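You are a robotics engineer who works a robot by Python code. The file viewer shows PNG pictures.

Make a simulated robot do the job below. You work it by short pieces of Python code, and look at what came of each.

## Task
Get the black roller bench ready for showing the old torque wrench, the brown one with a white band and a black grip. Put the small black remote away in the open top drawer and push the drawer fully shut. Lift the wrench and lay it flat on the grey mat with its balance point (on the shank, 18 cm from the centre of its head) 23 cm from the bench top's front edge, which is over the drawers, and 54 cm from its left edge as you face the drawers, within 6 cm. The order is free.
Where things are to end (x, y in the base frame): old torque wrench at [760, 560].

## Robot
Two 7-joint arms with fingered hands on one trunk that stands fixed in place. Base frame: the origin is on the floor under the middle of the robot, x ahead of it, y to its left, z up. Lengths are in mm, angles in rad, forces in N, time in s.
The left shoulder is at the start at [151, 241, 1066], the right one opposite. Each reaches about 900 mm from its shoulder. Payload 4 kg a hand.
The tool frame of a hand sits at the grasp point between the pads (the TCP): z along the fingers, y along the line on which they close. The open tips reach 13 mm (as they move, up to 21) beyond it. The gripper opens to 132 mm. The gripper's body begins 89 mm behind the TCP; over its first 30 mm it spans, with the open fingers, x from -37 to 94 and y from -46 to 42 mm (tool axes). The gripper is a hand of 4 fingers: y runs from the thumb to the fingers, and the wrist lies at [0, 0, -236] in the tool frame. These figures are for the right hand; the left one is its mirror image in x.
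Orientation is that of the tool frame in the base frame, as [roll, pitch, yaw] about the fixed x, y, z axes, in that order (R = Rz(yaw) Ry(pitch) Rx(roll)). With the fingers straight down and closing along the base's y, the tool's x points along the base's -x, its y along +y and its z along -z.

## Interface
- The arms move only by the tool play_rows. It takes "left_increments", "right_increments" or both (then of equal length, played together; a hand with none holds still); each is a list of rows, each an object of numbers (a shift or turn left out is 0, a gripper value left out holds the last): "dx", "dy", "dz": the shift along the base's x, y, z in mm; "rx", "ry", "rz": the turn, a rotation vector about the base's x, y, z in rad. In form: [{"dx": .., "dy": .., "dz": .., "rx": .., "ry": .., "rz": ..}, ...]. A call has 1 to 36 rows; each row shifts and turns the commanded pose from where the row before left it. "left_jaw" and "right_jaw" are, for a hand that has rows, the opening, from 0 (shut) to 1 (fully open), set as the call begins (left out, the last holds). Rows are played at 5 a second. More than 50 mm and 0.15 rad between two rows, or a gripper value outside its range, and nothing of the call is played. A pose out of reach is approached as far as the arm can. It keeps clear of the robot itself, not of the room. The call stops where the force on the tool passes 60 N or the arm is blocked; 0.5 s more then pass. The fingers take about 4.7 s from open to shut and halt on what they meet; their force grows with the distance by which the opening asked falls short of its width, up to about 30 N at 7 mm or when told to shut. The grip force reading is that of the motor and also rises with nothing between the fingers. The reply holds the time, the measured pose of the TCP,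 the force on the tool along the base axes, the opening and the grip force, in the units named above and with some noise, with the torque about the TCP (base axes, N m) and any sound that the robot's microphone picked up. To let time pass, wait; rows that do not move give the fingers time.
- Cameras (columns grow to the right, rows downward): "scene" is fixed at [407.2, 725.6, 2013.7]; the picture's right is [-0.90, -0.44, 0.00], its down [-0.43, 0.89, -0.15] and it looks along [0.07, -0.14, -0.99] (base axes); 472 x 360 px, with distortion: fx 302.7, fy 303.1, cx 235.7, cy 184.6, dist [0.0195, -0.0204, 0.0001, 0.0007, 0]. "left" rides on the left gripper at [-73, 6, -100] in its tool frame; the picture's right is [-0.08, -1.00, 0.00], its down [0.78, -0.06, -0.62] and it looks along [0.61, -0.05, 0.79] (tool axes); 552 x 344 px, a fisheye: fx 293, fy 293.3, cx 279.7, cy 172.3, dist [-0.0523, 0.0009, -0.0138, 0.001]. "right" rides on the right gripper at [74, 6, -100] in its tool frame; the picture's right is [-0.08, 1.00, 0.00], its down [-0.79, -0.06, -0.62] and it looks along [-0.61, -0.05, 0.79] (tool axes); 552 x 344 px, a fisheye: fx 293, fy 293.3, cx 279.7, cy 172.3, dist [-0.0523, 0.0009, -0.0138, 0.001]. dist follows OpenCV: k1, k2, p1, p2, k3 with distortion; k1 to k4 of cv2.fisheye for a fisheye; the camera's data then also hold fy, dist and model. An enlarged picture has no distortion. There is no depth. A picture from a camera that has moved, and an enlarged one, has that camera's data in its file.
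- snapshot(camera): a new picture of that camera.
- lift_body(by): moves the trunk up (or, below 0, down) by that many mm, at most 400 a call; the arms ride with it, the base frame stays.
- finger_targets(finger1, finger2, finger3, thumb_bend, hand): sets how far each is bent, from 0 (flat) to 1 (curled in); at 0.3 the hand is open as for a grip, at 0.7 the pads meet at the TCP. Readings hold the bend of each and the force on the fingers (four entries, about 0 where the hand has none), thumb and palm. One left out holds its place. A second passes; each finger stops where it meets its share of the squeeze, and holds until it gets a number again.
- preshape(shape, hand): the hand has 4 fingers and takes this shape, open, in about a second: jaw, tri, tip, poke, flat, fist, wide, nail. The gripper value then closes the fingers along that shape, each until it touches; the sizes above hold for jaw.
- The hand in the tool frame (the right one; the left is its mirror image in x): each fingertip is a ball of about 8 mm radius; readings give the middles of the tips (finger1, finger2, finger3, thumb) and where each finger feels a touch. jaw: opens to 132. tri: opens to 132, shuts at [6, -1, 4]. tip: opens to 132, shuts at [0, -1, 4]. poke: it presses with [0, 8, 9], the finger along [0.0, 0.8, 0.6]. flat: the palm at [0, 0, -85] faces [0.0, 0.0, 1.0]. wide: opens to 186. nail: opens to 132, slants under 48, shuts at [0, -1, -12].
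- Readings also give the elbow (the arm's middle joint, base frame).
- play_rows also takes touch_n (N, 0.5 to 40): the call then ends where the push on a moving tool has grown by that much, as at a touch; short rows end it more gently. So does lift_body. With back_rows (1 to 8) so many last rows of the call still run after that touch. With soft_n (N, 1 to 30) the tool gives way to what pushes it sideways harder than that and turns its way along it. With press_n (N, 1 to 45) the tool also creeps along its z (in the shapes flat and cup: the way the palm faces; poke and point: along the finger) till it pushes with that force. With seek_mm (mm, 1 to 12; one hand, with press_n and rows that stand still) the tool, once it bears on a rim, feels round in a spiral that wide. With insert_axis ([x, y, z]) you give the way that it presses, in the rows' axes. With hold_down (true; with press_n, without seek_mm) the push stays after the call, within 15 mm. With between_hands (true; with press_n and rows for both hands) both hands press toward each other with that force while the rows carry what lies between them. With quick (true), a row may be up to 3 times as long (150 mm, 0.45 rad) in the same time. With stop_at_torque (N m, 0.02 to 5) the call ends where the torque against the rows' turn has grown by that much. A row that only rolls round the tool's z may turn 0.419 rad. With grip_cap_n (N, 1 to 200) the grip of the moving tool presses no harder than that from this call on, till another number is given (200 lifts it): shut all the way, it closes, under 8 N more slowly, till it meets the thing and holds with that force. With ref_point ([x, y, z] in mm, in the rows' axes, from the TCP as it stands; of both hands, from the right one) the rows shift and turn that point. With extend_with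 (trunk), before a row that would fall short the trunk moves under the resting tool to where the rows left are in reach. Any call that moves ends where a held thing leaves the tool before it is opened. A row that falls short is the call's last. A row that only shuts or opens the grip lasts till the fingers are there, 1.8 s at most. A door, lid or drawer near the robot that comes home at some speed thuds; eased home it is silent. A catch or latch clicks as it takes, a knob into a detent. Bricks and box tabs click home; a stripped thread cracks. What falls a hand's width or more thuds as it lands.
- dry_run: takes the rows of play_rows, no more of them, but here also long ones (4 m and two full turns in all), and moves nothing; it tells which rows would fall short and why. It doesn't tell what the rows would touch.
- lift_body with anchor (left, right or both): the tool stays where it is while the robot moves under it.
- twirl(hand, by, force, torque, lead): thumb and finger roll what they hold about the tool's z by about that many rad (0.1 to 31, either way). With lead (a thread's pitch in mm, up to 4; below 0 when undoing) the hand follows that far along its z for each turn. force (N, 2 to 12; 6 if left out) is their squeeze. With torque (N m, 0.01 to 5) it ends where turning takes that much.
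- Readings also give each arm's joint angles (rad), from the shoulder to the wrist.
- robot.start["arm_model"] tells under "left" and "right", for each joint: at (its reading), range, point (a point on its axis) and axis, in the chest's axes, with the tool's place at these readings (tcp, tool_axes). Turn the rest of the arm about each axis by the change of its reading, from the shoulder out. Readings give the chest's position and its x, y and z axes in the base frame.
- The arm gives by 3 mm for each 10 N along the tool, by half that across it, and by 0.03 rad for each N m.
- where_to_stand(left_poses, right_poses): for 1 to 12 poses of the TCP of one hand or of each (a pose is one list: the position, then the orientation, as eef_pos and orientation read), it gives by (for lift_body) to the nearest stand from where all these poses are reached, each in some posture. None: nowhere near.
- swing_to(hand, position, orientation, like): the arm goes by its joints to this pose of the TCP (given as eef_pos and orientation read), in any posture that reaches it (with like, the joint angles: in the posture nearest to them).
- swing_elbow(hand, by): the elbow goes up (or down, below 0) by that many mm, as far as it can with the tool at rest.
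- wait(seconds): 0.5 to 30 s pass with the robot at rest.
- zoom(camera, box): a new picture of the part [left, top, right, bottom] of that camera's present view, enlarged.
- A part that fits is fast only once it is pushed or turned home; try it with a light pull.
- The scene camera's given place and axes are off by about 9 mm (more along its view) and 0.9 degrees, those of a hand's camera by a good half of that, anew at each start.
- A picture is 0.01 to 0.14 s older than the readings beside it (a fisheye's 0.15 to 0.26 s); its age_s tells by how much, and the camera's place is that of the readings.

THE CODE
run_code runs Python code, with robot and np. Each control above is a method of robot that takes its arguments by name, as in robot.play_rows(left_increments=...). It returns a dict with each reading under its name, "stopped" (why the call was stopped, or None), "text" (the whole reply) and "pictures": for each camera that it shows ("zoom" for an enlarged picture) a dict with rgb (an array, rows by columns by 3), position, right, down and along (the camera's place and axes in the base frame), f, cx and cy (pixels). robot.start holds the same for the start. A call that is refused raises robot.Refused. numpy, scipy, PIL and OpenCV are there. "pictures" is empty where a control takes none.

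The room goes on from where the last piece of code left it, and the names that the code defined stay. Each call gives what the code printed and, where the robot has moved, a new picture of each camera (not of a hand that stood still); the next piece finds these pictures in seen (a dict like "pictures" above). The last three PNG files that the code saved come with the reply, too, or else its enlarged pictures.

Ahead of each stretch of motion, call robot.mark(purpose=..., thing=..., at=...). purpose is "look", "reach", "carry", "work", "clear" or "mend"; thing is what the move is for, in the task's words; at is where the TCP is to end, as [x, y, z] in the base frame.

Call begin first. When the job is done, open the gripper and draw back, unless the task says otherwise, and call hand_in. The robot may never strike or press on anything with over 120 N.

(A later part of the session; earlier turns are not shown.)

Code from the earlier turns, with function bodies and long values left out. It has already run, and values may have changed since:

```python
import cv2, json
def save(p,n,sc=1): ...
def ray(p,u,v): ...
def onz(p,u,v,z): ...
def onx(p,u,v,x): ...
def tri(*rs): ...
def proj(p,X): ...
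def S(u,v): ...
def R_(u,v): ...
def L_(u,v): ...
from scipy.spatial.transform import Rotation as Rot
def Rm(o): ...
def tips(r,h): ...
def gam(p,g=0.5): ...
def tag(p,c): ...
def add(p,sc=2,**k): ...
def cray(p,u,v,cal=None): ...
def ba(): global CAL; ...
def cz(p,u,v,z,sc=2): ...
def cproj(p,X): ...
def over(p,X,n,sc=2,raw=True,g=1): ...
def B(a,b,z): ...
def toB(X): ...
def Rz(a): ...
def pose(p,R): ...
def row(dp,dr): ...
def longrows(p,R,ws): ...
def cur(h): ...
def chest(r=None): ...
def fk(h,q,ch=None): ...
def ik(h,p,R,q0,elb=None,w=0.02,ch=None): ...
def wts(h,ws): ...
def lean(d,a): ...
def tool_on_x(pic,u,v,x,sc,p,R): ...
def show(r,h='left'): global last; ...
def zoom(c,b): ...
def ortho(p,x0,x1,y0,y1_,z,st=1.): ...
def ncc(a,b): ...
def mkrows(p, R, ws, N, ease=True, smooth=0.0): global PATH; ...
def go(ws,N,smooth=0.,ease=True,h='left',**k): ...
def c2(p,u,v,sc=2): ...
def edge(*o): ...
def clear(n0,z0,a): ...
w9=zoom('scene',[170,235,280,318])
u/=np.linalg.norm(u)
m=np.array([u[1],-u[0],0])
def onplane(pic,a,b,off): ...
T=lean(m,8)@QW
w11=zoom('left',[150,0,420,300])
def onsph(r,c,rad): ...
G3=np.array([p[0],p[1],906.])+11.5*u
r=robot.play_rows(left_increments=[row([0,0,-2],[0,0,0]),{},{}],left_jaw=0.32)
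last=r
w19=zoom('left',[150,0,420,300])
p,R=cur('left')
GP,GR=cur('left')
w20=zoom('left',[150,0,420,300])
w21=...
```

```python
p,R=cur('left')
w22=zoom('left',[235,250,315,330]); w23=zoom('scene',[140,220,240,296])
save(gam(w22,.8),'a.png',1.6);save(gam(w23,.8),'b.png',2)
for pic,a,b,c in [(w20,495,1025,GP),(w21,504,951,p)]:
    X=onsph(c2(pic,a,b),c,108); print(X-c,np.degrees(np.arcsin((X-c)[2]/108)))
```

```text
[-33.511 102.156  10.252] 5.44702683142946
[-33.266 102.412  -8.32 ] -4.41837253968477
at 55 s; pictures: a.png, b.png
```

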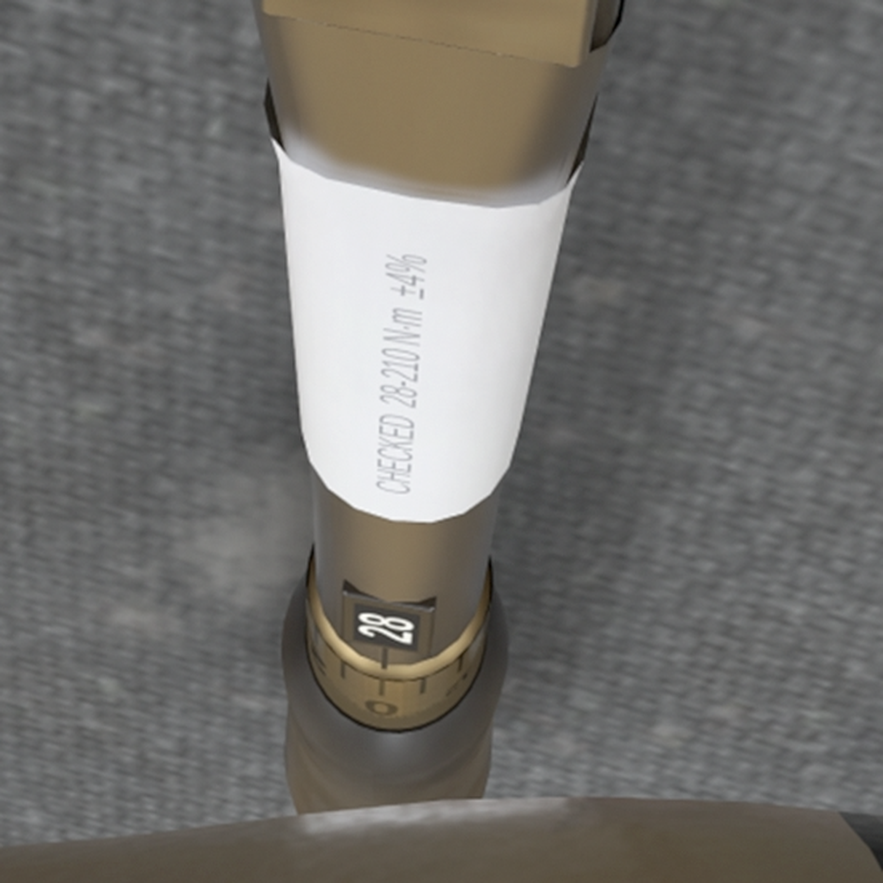

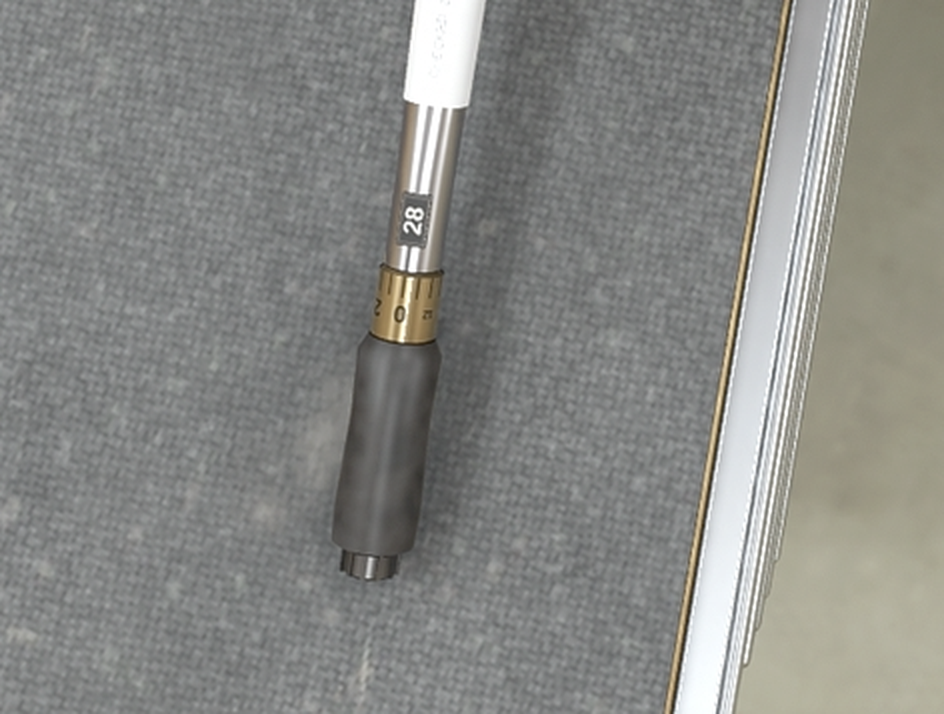

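```python
p,R=cur('left')
robot.mark(purpose='mend',thing='old torque wrench',at=[float(x) for x in (np.array([p[0],p[1],905.])+25*u).round()])
def brief(r):
    global last; last=r
    print({k[5:]:r[k] for k in ('left_eef_pos','left_orientation','left_width','left_finger forces','left_contact_force','left_moment')},r['stopped'],[l for l in r['text'].split('\n') if 'heard' in l or 'mean' in l and 'left' in l])
brief(robot.play_rows(left_increments=mkrows(p,R,[(np.array([p[0],p[1],913.])-5*u,R)],7)))
brief(robot.play_rows(left_increments=[row([0,0,-2.5],[0,0,0])]*5,touch_n=12))
```

```text
{'eef_pos': [632.3, 596.1, 911.9], 'orientation': [3.009, -0.007, 1.868], 'width': 25.0, 'finger forces': [7.9, 8.6, 11.5, 0.0, 28.1, 0.1], 'contact_force': [0.3, 0.0, -14.5], 'moment': [0.22, 0.1, -0.09]} None []
{'eef_pos': [632.3, 594.6, 908.2], 'orientation': [3.007, 0.005, 1.866], 'width': 24.5, 'finger forces': [9.1, 9.1, 10.2, 0.0, 28.0, 0.1], 'contact_force': [0.5, 0.2, -8.0], 'moment': [0.16, 0.04, -0.02]} stopped in row 5 (left hand): the force on the tool changed by as much as was asked; the commanded pose now lies on the row's line, as far along as the tool got []
at 59 s; pictures: scene, left
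```

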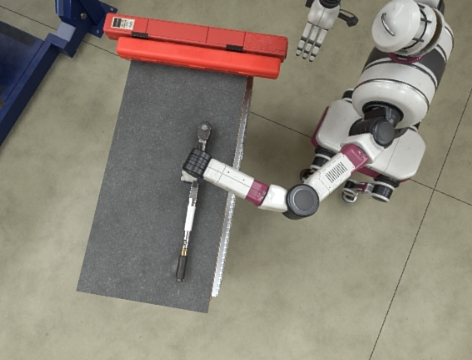

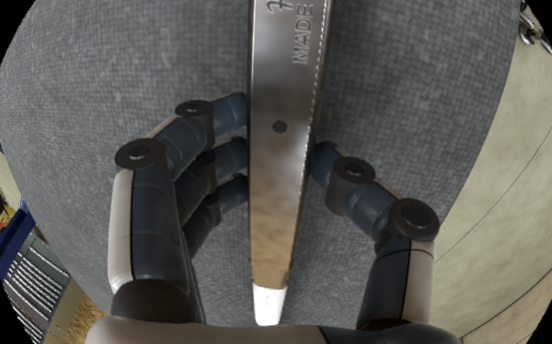

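```python
p,R=cur('left'); G3=np.array([p[0],p[1],905.5])+33*u+1.5*m
brief(robot.play_rows(left_increments=[row([0,0,-2],[0,0,0]),{}],left_jaw=0.32))
if max(last['left_finger forces'])<1: go([(G3,T)],4)
w24=zoom('left',[150,0,420,300]); save(gam(w24,.8),'a.png',2)
```

```text
{'eef_pos': [631.6, 595.7, 904.6], 'orientation': [3.007, 0.003, 1.866], 'width': 41.0, 'finger forces': [0.1, 0.0, 0.1, 0.1, 0.0, 0.0], 'contact_force': [-0.1, 0.2, 0.1], 'moment': [0.0, -0.02, 0.02]} None []
stopped: None
clock: 61.4
left_eef_pos: [624.4, 625.9, 904.9]
left_orientation: [2.999, -0.004, 1.865]
left_contact_force: [-0.6, -0.2, 0.8]
left_moment: [0.03, 0.01, -0.02]
left_width: 41.0
left_grasp_force: 0.1
left_shape: jaw
left_bend: [0.57, 0.57, 0.57, 0.58]
left_finger forces: [0.1, 0.0, 0.0, 0.0, 0.0, 0.0]
left_fingertips: [[-23.0, 29.2, 5.3], [0.4, 28.6, 5.3], [22.6, 29.0, 5.6], [0.0, -30.9, 4.3]]
left_joint angles: [2.386, 1.248, 1.239, 1.178, -1.508, -1.527, 0.206]
left_elbow: [280.1, 558.4, 1105.2]
left joints allow a turn about the tool's z of: [3.142, -2.793]
trunk travel left (down, up): [-83.0, 269.0]
chest position: [134.3, 0.0, 1070.4]
at 61 s; pictures: scene, left, a.png
```

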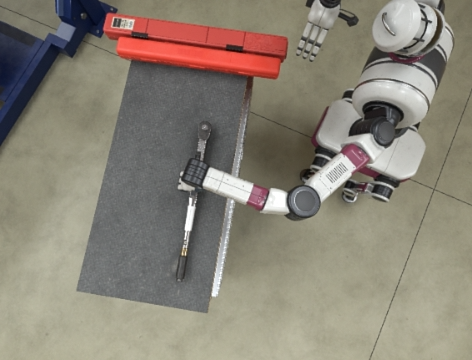

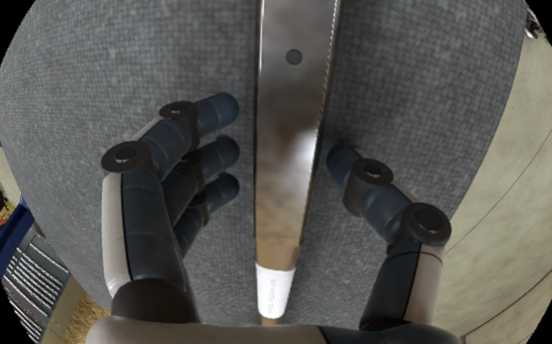

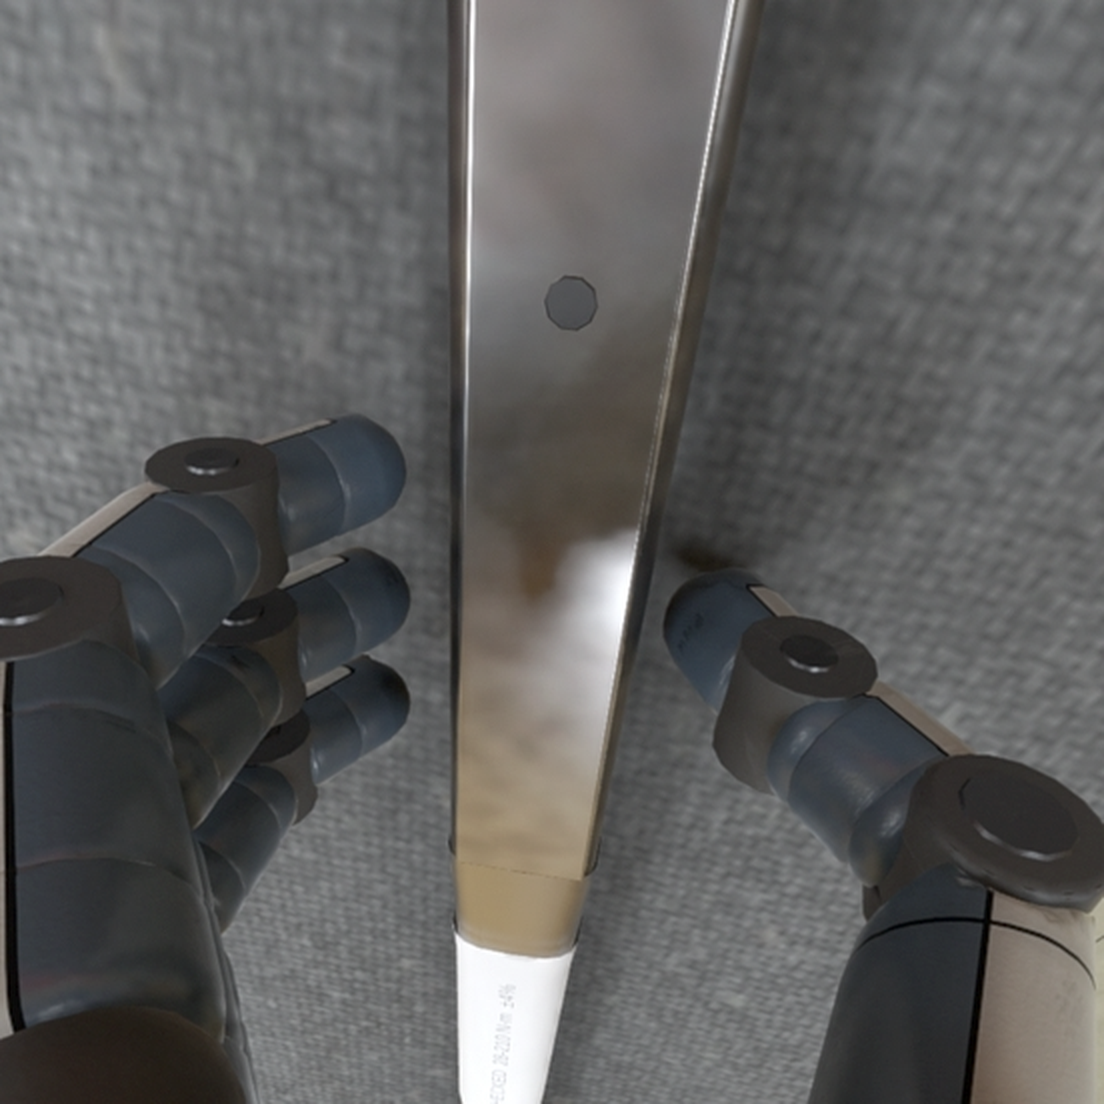

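```python
p,R=cur('left'); X=cz(w24,571,302,916); print((X-p)@u,(X-p)@m)
brief(robot.play_rows(left_increments=[{}],left_jaw=0))
GP,GR=cur('left'); w25=zoom('left',[150,0,420,300]); save(gam(w25,.8),'a.png',2)
if last['left_grasp_force']>25 and 23<last['left_width']<31:
    robot.mark(purpose='carry',thing='old torque wrench',at=[747,588,906])
    go([(GP+[0,0,40],GR)],7)
    w26=zoom('left',[150,0,420,300]); save(gam(w26,.8),'b.png',2)
```

```text
-52.64462516069349 -1.847108592658882
{'eef_pos': [623.9, 624.8, 904.3], 'orientation': [3.001, -0.006, 1.865], 'width': 24.8, 'finger forces': [8.6, 8.6, 9.8, 0.0, 29.1, 0.0], 'contact_force': [-2.2, -1.1, 0.1], 'moment': [0.03, -0.02, -0.01]} None ['left_mean force: [-0.32, -0.21, -0.03]']
stopped: None
clock: 65.7
left_eef_pos: [624.9, 626.2, 945.9]
left_orientation: [3.001, -0.002, 1.866]
left_contact_force: [0.0, -0.2, -15.9]
left_moment: [0.1, 0.04, -0.04]
left_width: 24.6
left_grasp_force: 30.0
left_shape: jaw
left_bend: [0.63, 0.63, 0.64, 0.62]
left_finger forces: [8.8, 8.2, 9.8, 0.0, 27.4, 0.0]
left_fingertips: [[-23.6, 20.1, 5.8], [0.0, 19.0, 5.0], [22.5, 17.9, 5.4], [0.1, -21.8, 2.1]]
left_touch: [[-22.7, 15.5, 4.7], [0.0, 13.5, 4.6], [22.9, 13.1, 4.2], [0.7, -16.0, 4.1]]
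left_joint angles: [2.466, 1.22, 1.243, 1.14, -1.508, -1.614, 0.194]
left_elbow: [283.7, 552.6, 1119.7]
left joints allow a turn about the tool's z of: [3.142, -2.793]
trunk travel left (down, up): [-83.0, 269.0]
chest position: [136.9, 0.6, 1069.8]
at 66 s; pictures: scene, left, a.png, b.png
```

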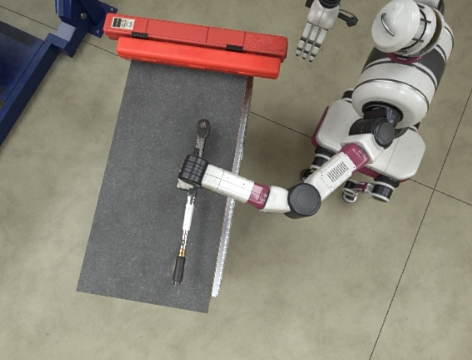

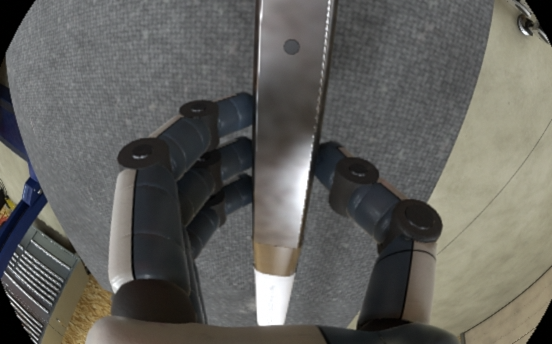

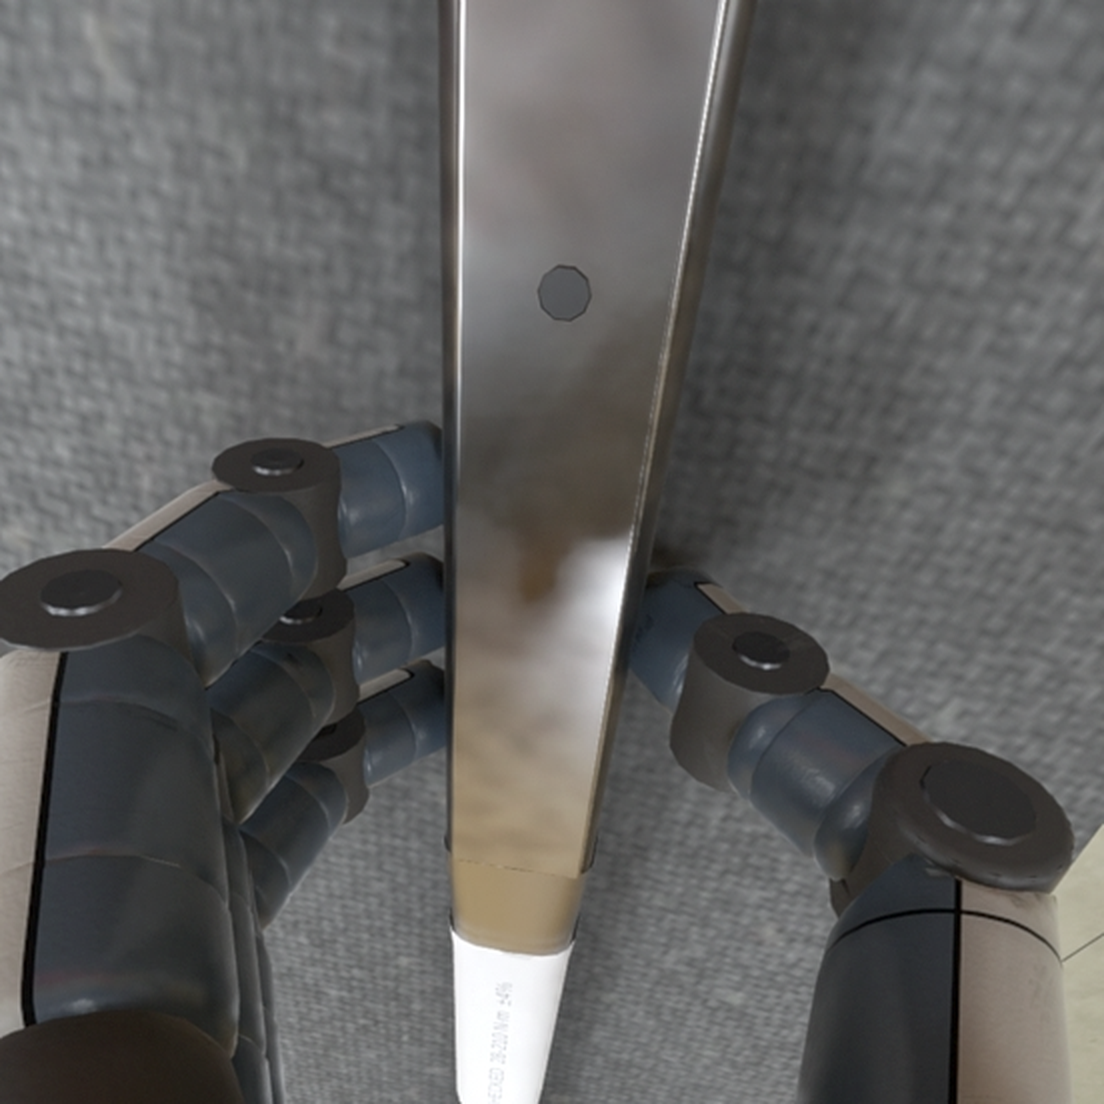

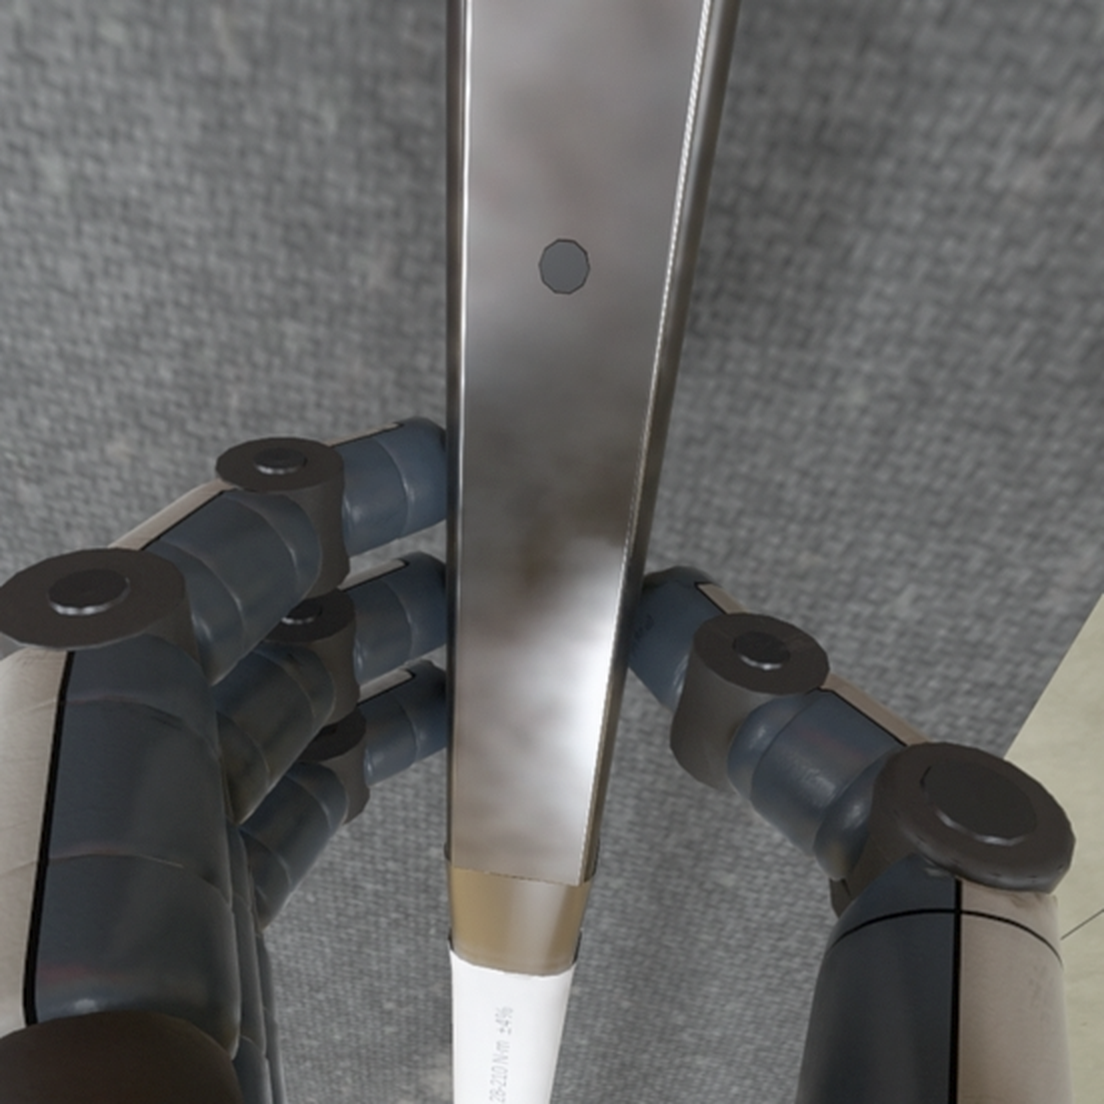

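```python
p,R=cur('left')
for pic,a,b,c in [(w25,512,952,GP),(w26,512,973,p)]:
    X=onsph(c2(pic,a,b),c,78); print(X-c,np.degrees(np.arcsin((X-c)[2]/78)))
for pic,a,b,c in [(w25,565,292,GP),(w26,564,266,p)]:
    o,d=c2(pic,a,b); X=o+d*((c-52.6*u-o)@u)/(d@u); print('dot height',(X-c)[2])
RL=Rot.from_rotvec(-m*np.radians(2.5)).as_matrix()@R
for sh in (0,4,8,12,16):
    E=np.array([760,560,0.])+32*u-sh*m
    ws=[(p+[25,-8,32],R),(E+[-45,10,972],RL),(E+[-4,-1,922],RL)]
    print(sh,E,robot.dry_run(left_increments=mkrows(p,R,ws,14,True,15)+[row([1,.3,-5],[0,0,0])]*4)['text'].split('\n')[0][:170])
```

```text
[-24.222  73.197  11.809] 8.707600702256826
[-26.527  71.644  15.728] 11.633285857570055
dot height 10.029488982595353
dot height -6.234814353258571
0 [750.692 590.616   0.   ] left hand would fall short: row 18 (row 18: the arm is stretched; short by 6.0 mm and 0.0 rad; the last pose is in reach with the trunk moved by -50.0 mm; with extend_wit
4 [746.865 589.453   0.   ] every row is in reach
8 [743.038 588.289   0.   ] every row is in reach
12 [739.211 587.126   0.   ] every row is in reach
16 [735.384 585.962   0.   ] every row is in reach
at 66 s; pictures: scene
```

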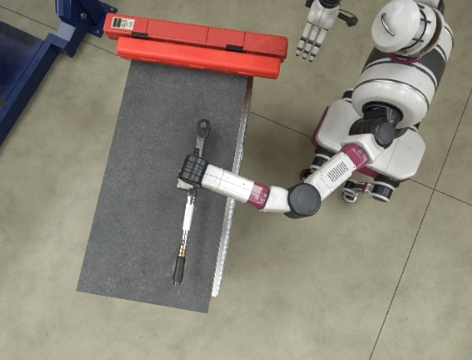

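```python
RL=Rot.from_rotvec(-m*np.radians(3.8)).as_matrix()@R
E=np.array([760,560,0.])+32*u-8*m
robot.mark(purpose='carry',thing='old torque wrench',at=[743,588,906])
go([(p+[22,-7,32],Rot.from_rotvec(-m*np.radians(1.5)).as_matrix()@R),(E+[-45,10,974],RL),(E+[-2,-1,924],RL)],15,smooth=15)
w27=zoom('left',[150,0,420,300]); save(gam(w27,.8),'b.png',2)
```

```text
stopped: None
clock: 69.4
left_eef_pos: [741.7, 587.2, 922.6]
left_orientation: [3.003, 0.063, 1.866]
left_contact_force: [0.7, 1.0, -15.7]
left_moment: [0.11, 0.0, 0.0]
left_width: 24.5
left_grasp_force: 30.0
left_shape: jaw
left_bend: [0.63, 0.63, 0.64, 0.62]
left_finger forces: [9.2, 7.9, 8.5, 0.1, 26.8, 0.0]
left_fingertips: [[-23.5, 19.0, 4.6], [0.0, 19.0, 5.0], [22.5, 17.9, 5.4], [0.1, -23.0, 4.4]]
left_touch: [[-22.9, 13.7, 4.5], [-0.5, 12.6, 5.1], [23.0, 12.9, 3.5], [0.1, -15.9, 4.0]]
left_joint angles: [2.22, 0.73, 1.26, 0.372, -1.292, -1.543, -0.072]
left_elbow: [419.8, 448.3, 1117.6]
left joints allow a turn about the tool's z of: [2.967, -2.967]
trunk travel left (down, up): [-83.0, 269.0]
chest position: [137.2, 0.5, 1069.8]
at 69 s; pictures: scene, left, b.png
```

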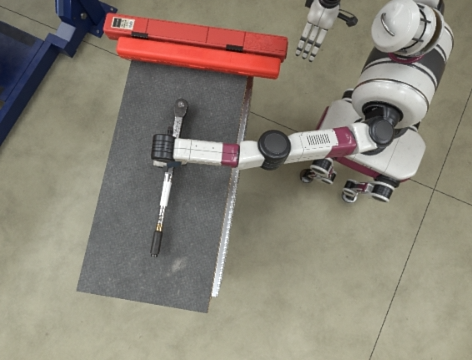

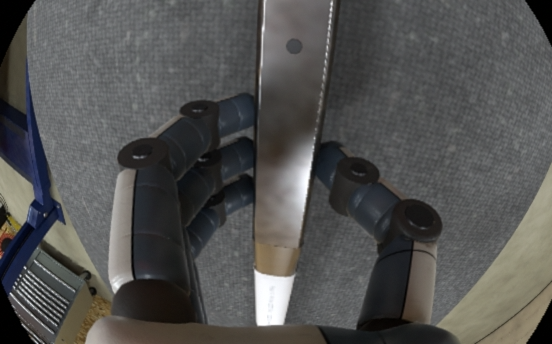

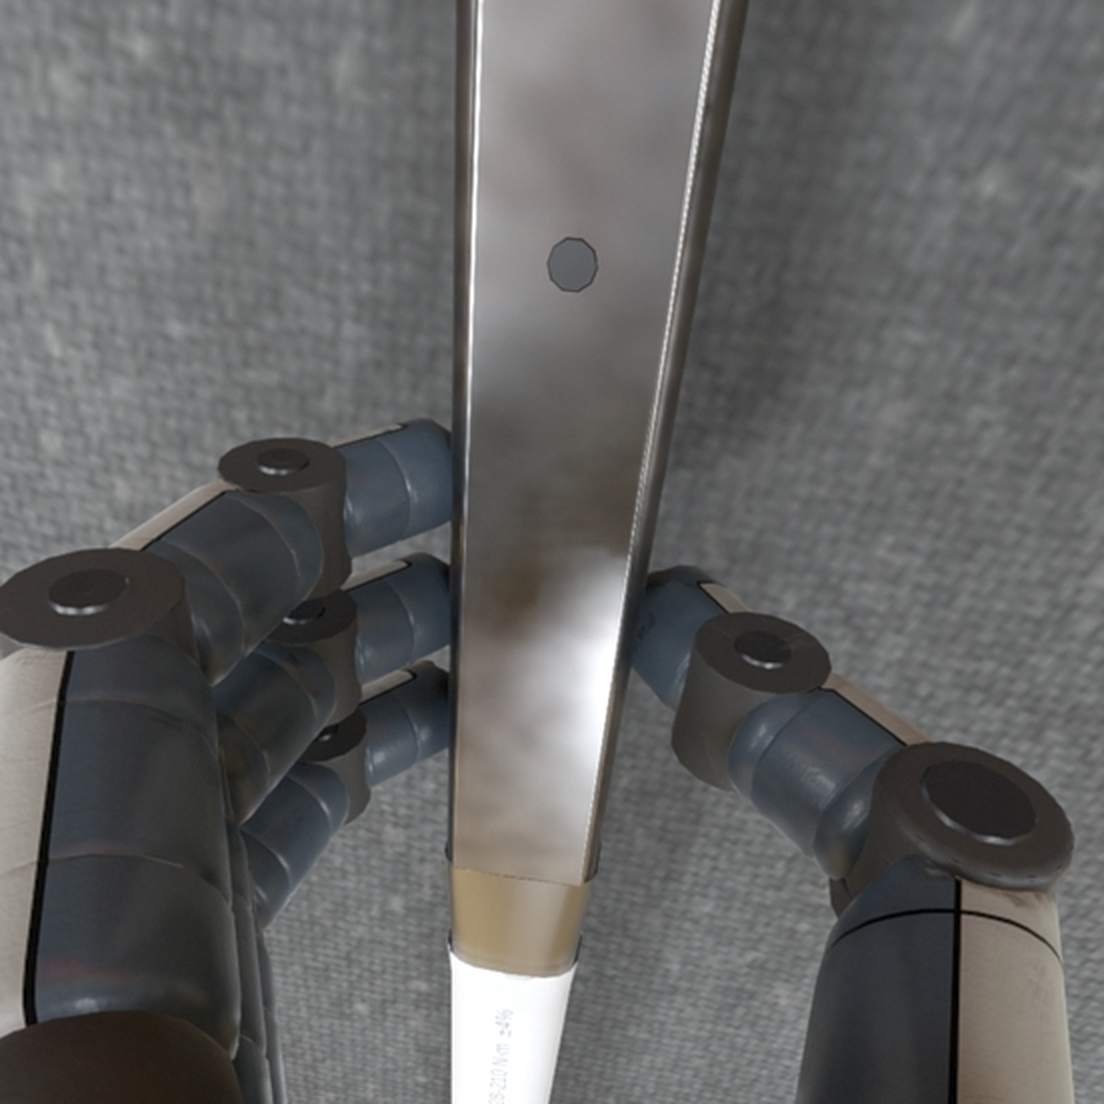

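```python
brief(robot.play_rows(left_increments=[row([.7,.2,-4],[0,0,0])]*3+[row([0,0,-3],[0,0,0])]*5,touch_n=14))
```

```text
{'eef_pos': [742.8, 588.7, 907.7], 'orientation': [3.005, 0.068, 1.865], 'width': 24.4, 'finger forces': [9.8, 9.2, 8.6, 0.0, 29.0, 0.1], 'contact_force': [-0.8, -0.2, -9.4], 'moment': [0.05, 0.05, -0.02]} stopped in row 8 (left hand): the force on the tool changed by as much as was asked; the commanded pose now lies on the row's line, as far along as the tool got []
at 72 s; pictures: scene, left
```

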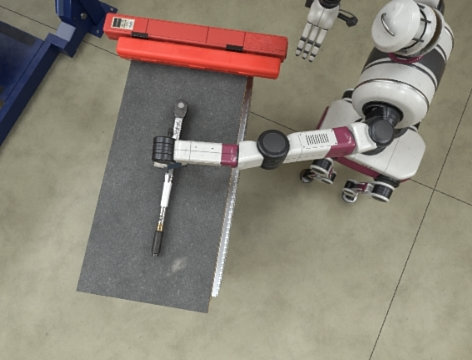

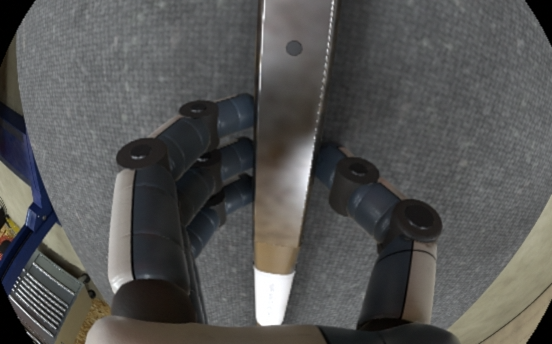

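```python
robot.mark(purpose='clear',thing='old torque wrench',at=[590,545,1040])
brief(robot.play_rows(left_increments=[row([0,0,-2],[0,0,0]),{},{},{}],left_jaw=0.48))
p,R=cur('left')
if max(last['left_finger forces'])<1 and last['left_width']>50:
    go([(p-5*m+[0,0,34],R),(p-25*m+[0,0,70],R),([590,545,1040],T)],12,smooth=8)
f1=zoom('scene',[60,50,320,320]); f2=zoom('scene',[135,90,245,190]); f3=zoom('right',[330,20,552,260])
save(f1,'a.png',2);save(gam(f2,.8),'b.png',2);save(gam(f3,.7),'c.png',2)
```

```text
{'eef_pos': [743.5, 587.6, 904.1], 'orientation': [3.003, 0.069, 1.866], 'width': 62.2, 'finger forces': [0.0, 0.0, 0.0, 0.0, 0.1, 0.0], 'contact_force': [0.1, -0.1, -0.1], 'moment': [0.01, -0.01, -0.01]} None ['left_mean force: [0.31, 0.07, 0.61]']
stopped: None
clock: 76.4
left_eef_pos: [590.1, 544.9, 1039.8]
left_orientation: [3.0, 0.001, 1.869]
left_contact_force: [-1.1, 0.8, 0.2]
left_moment: [-0.01, -0.02, 0.0]
left_width: 62.3
left_grasp_force: 0.0
left_shape: jaw
left_bend: [0.51, 0.51, 0.51, 0.51]
left_finger forces: [0.1, 0.0, 0.0, 0.0, 0.0, 0.1]
left_fingertips: [[-23.9, 39.3, 5.7], [0.0, 39.1, 5.3], [23.4, 40.4, 4.8], [-1.0, -41.0, 3.7]]
left_joint angles: [2.744, 1.227, 1.182, 1.407, -1.445, -1.812, 0.445]
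left_elbow: [264.7, 552.8, 1153.3]
left joints allow a turn about the tool's z of: [3.316, -2.443]
trunk travel left (down, up): [-83.0, 268.0]
chest position: [134.0, -0.5, 1072.4]
at 76 s; pictures: scene, left, a.png, b.png, c.png
```

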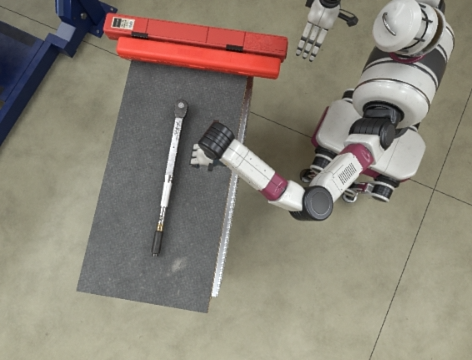

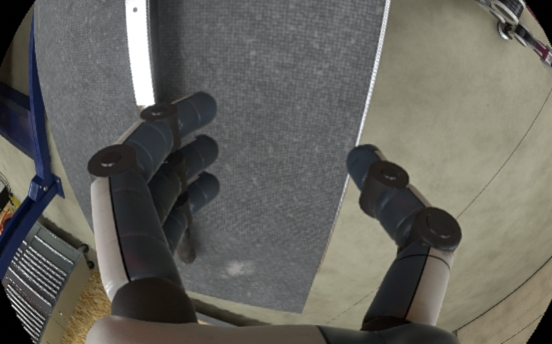

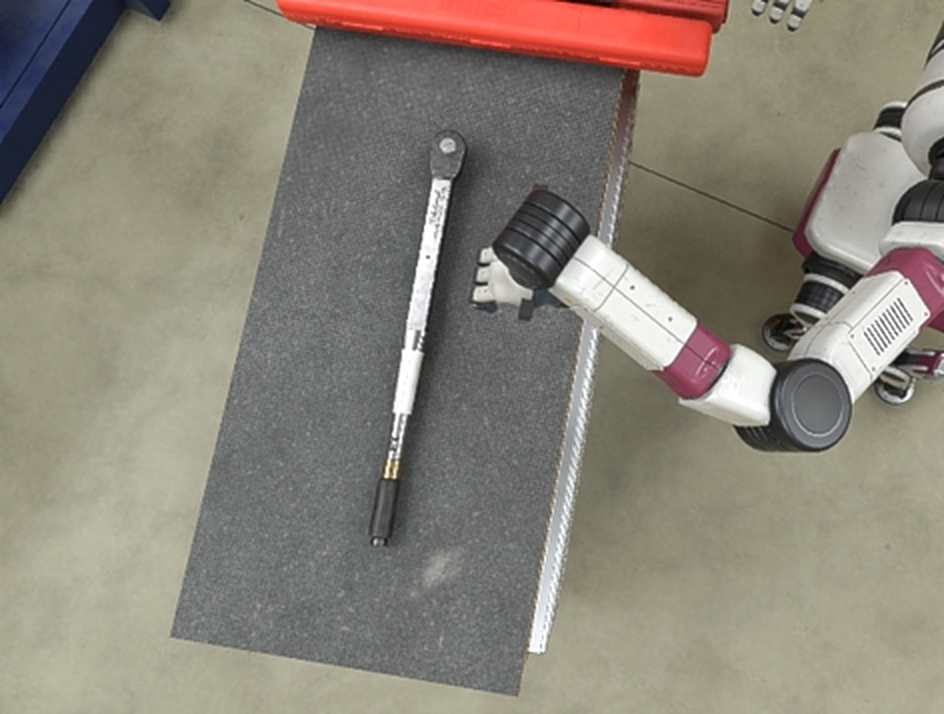

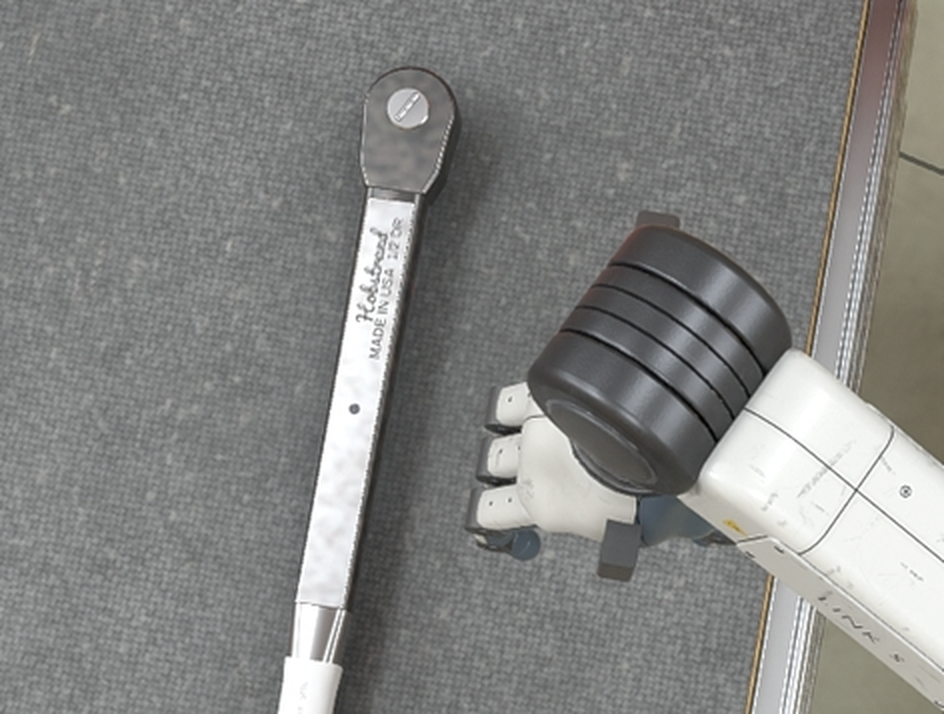

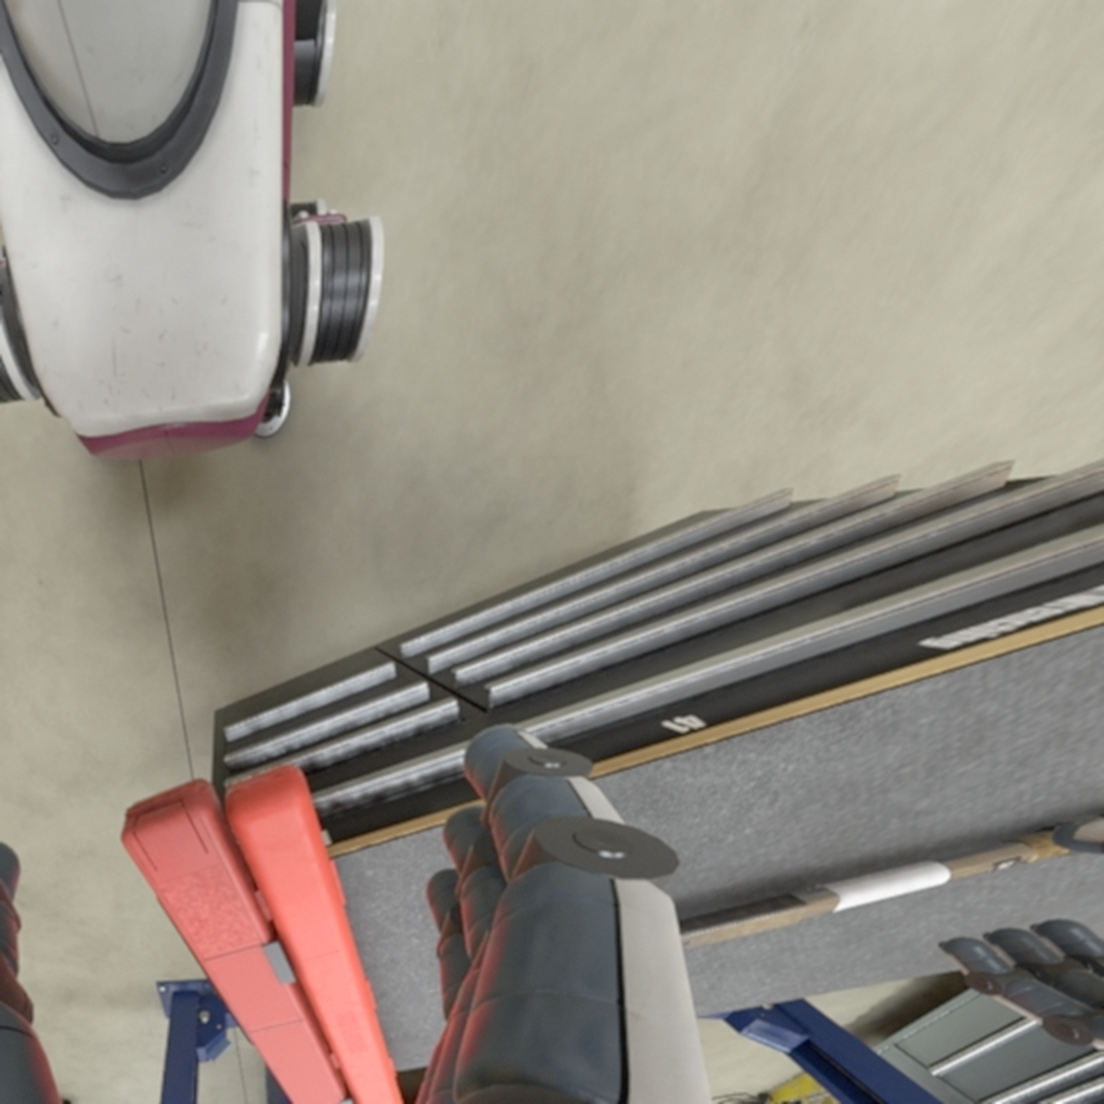

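```python
H=cz(f2,407,108,922); D=cz(f2,354,409,916); v=(D-H);v[2]=0;v/=np.linalg.norm(v)
for L in (180,215):
    X=H+L*v; print(L,X.round(),toB(X),np.linalg.norm(X[:2]-[760,560]).round())
print('dot',tri(c2(f2,354,409),cray(tag(seen['left'],'left'),135,10)))
f4=zoom('scene',[170,235,280,318])
a=cv2.cvtColor(w9['rgb'],cv2.COLOR_RGB2GRAY)[150:290,170:260].astype(np.float32);b=cv2.cvtColor(f4['rgb'],cv2.COLOR_RGB2GRAY)[150:290,170:260].astype(np.float32)
print(cv2.phaseCorrelate(a,b),ncc(a,b)); save(gam(f4,.6),'a.png',2)
```

```text
180 [757. 545. 922.] [552.8 224.7 922. ] 15.0
215 [746. 579. 922.] [517.8 224.2 922. ] 23.0
dot (array([759.1, 533.1, 917.2]), [2.1, 2.1])
((0.014112684050843427, 0.012674659113670828), 0.9868058971416803) 0.9979504346847534
at 76 s; pictures: a.png
```

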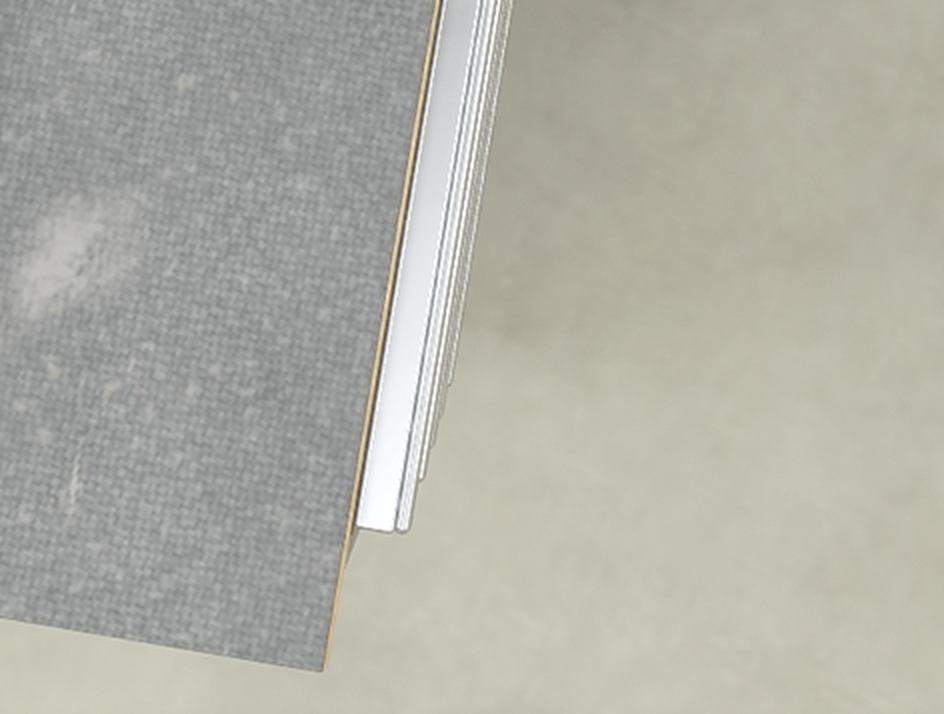

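Request:
hand_in()

```text
Handed in.
```

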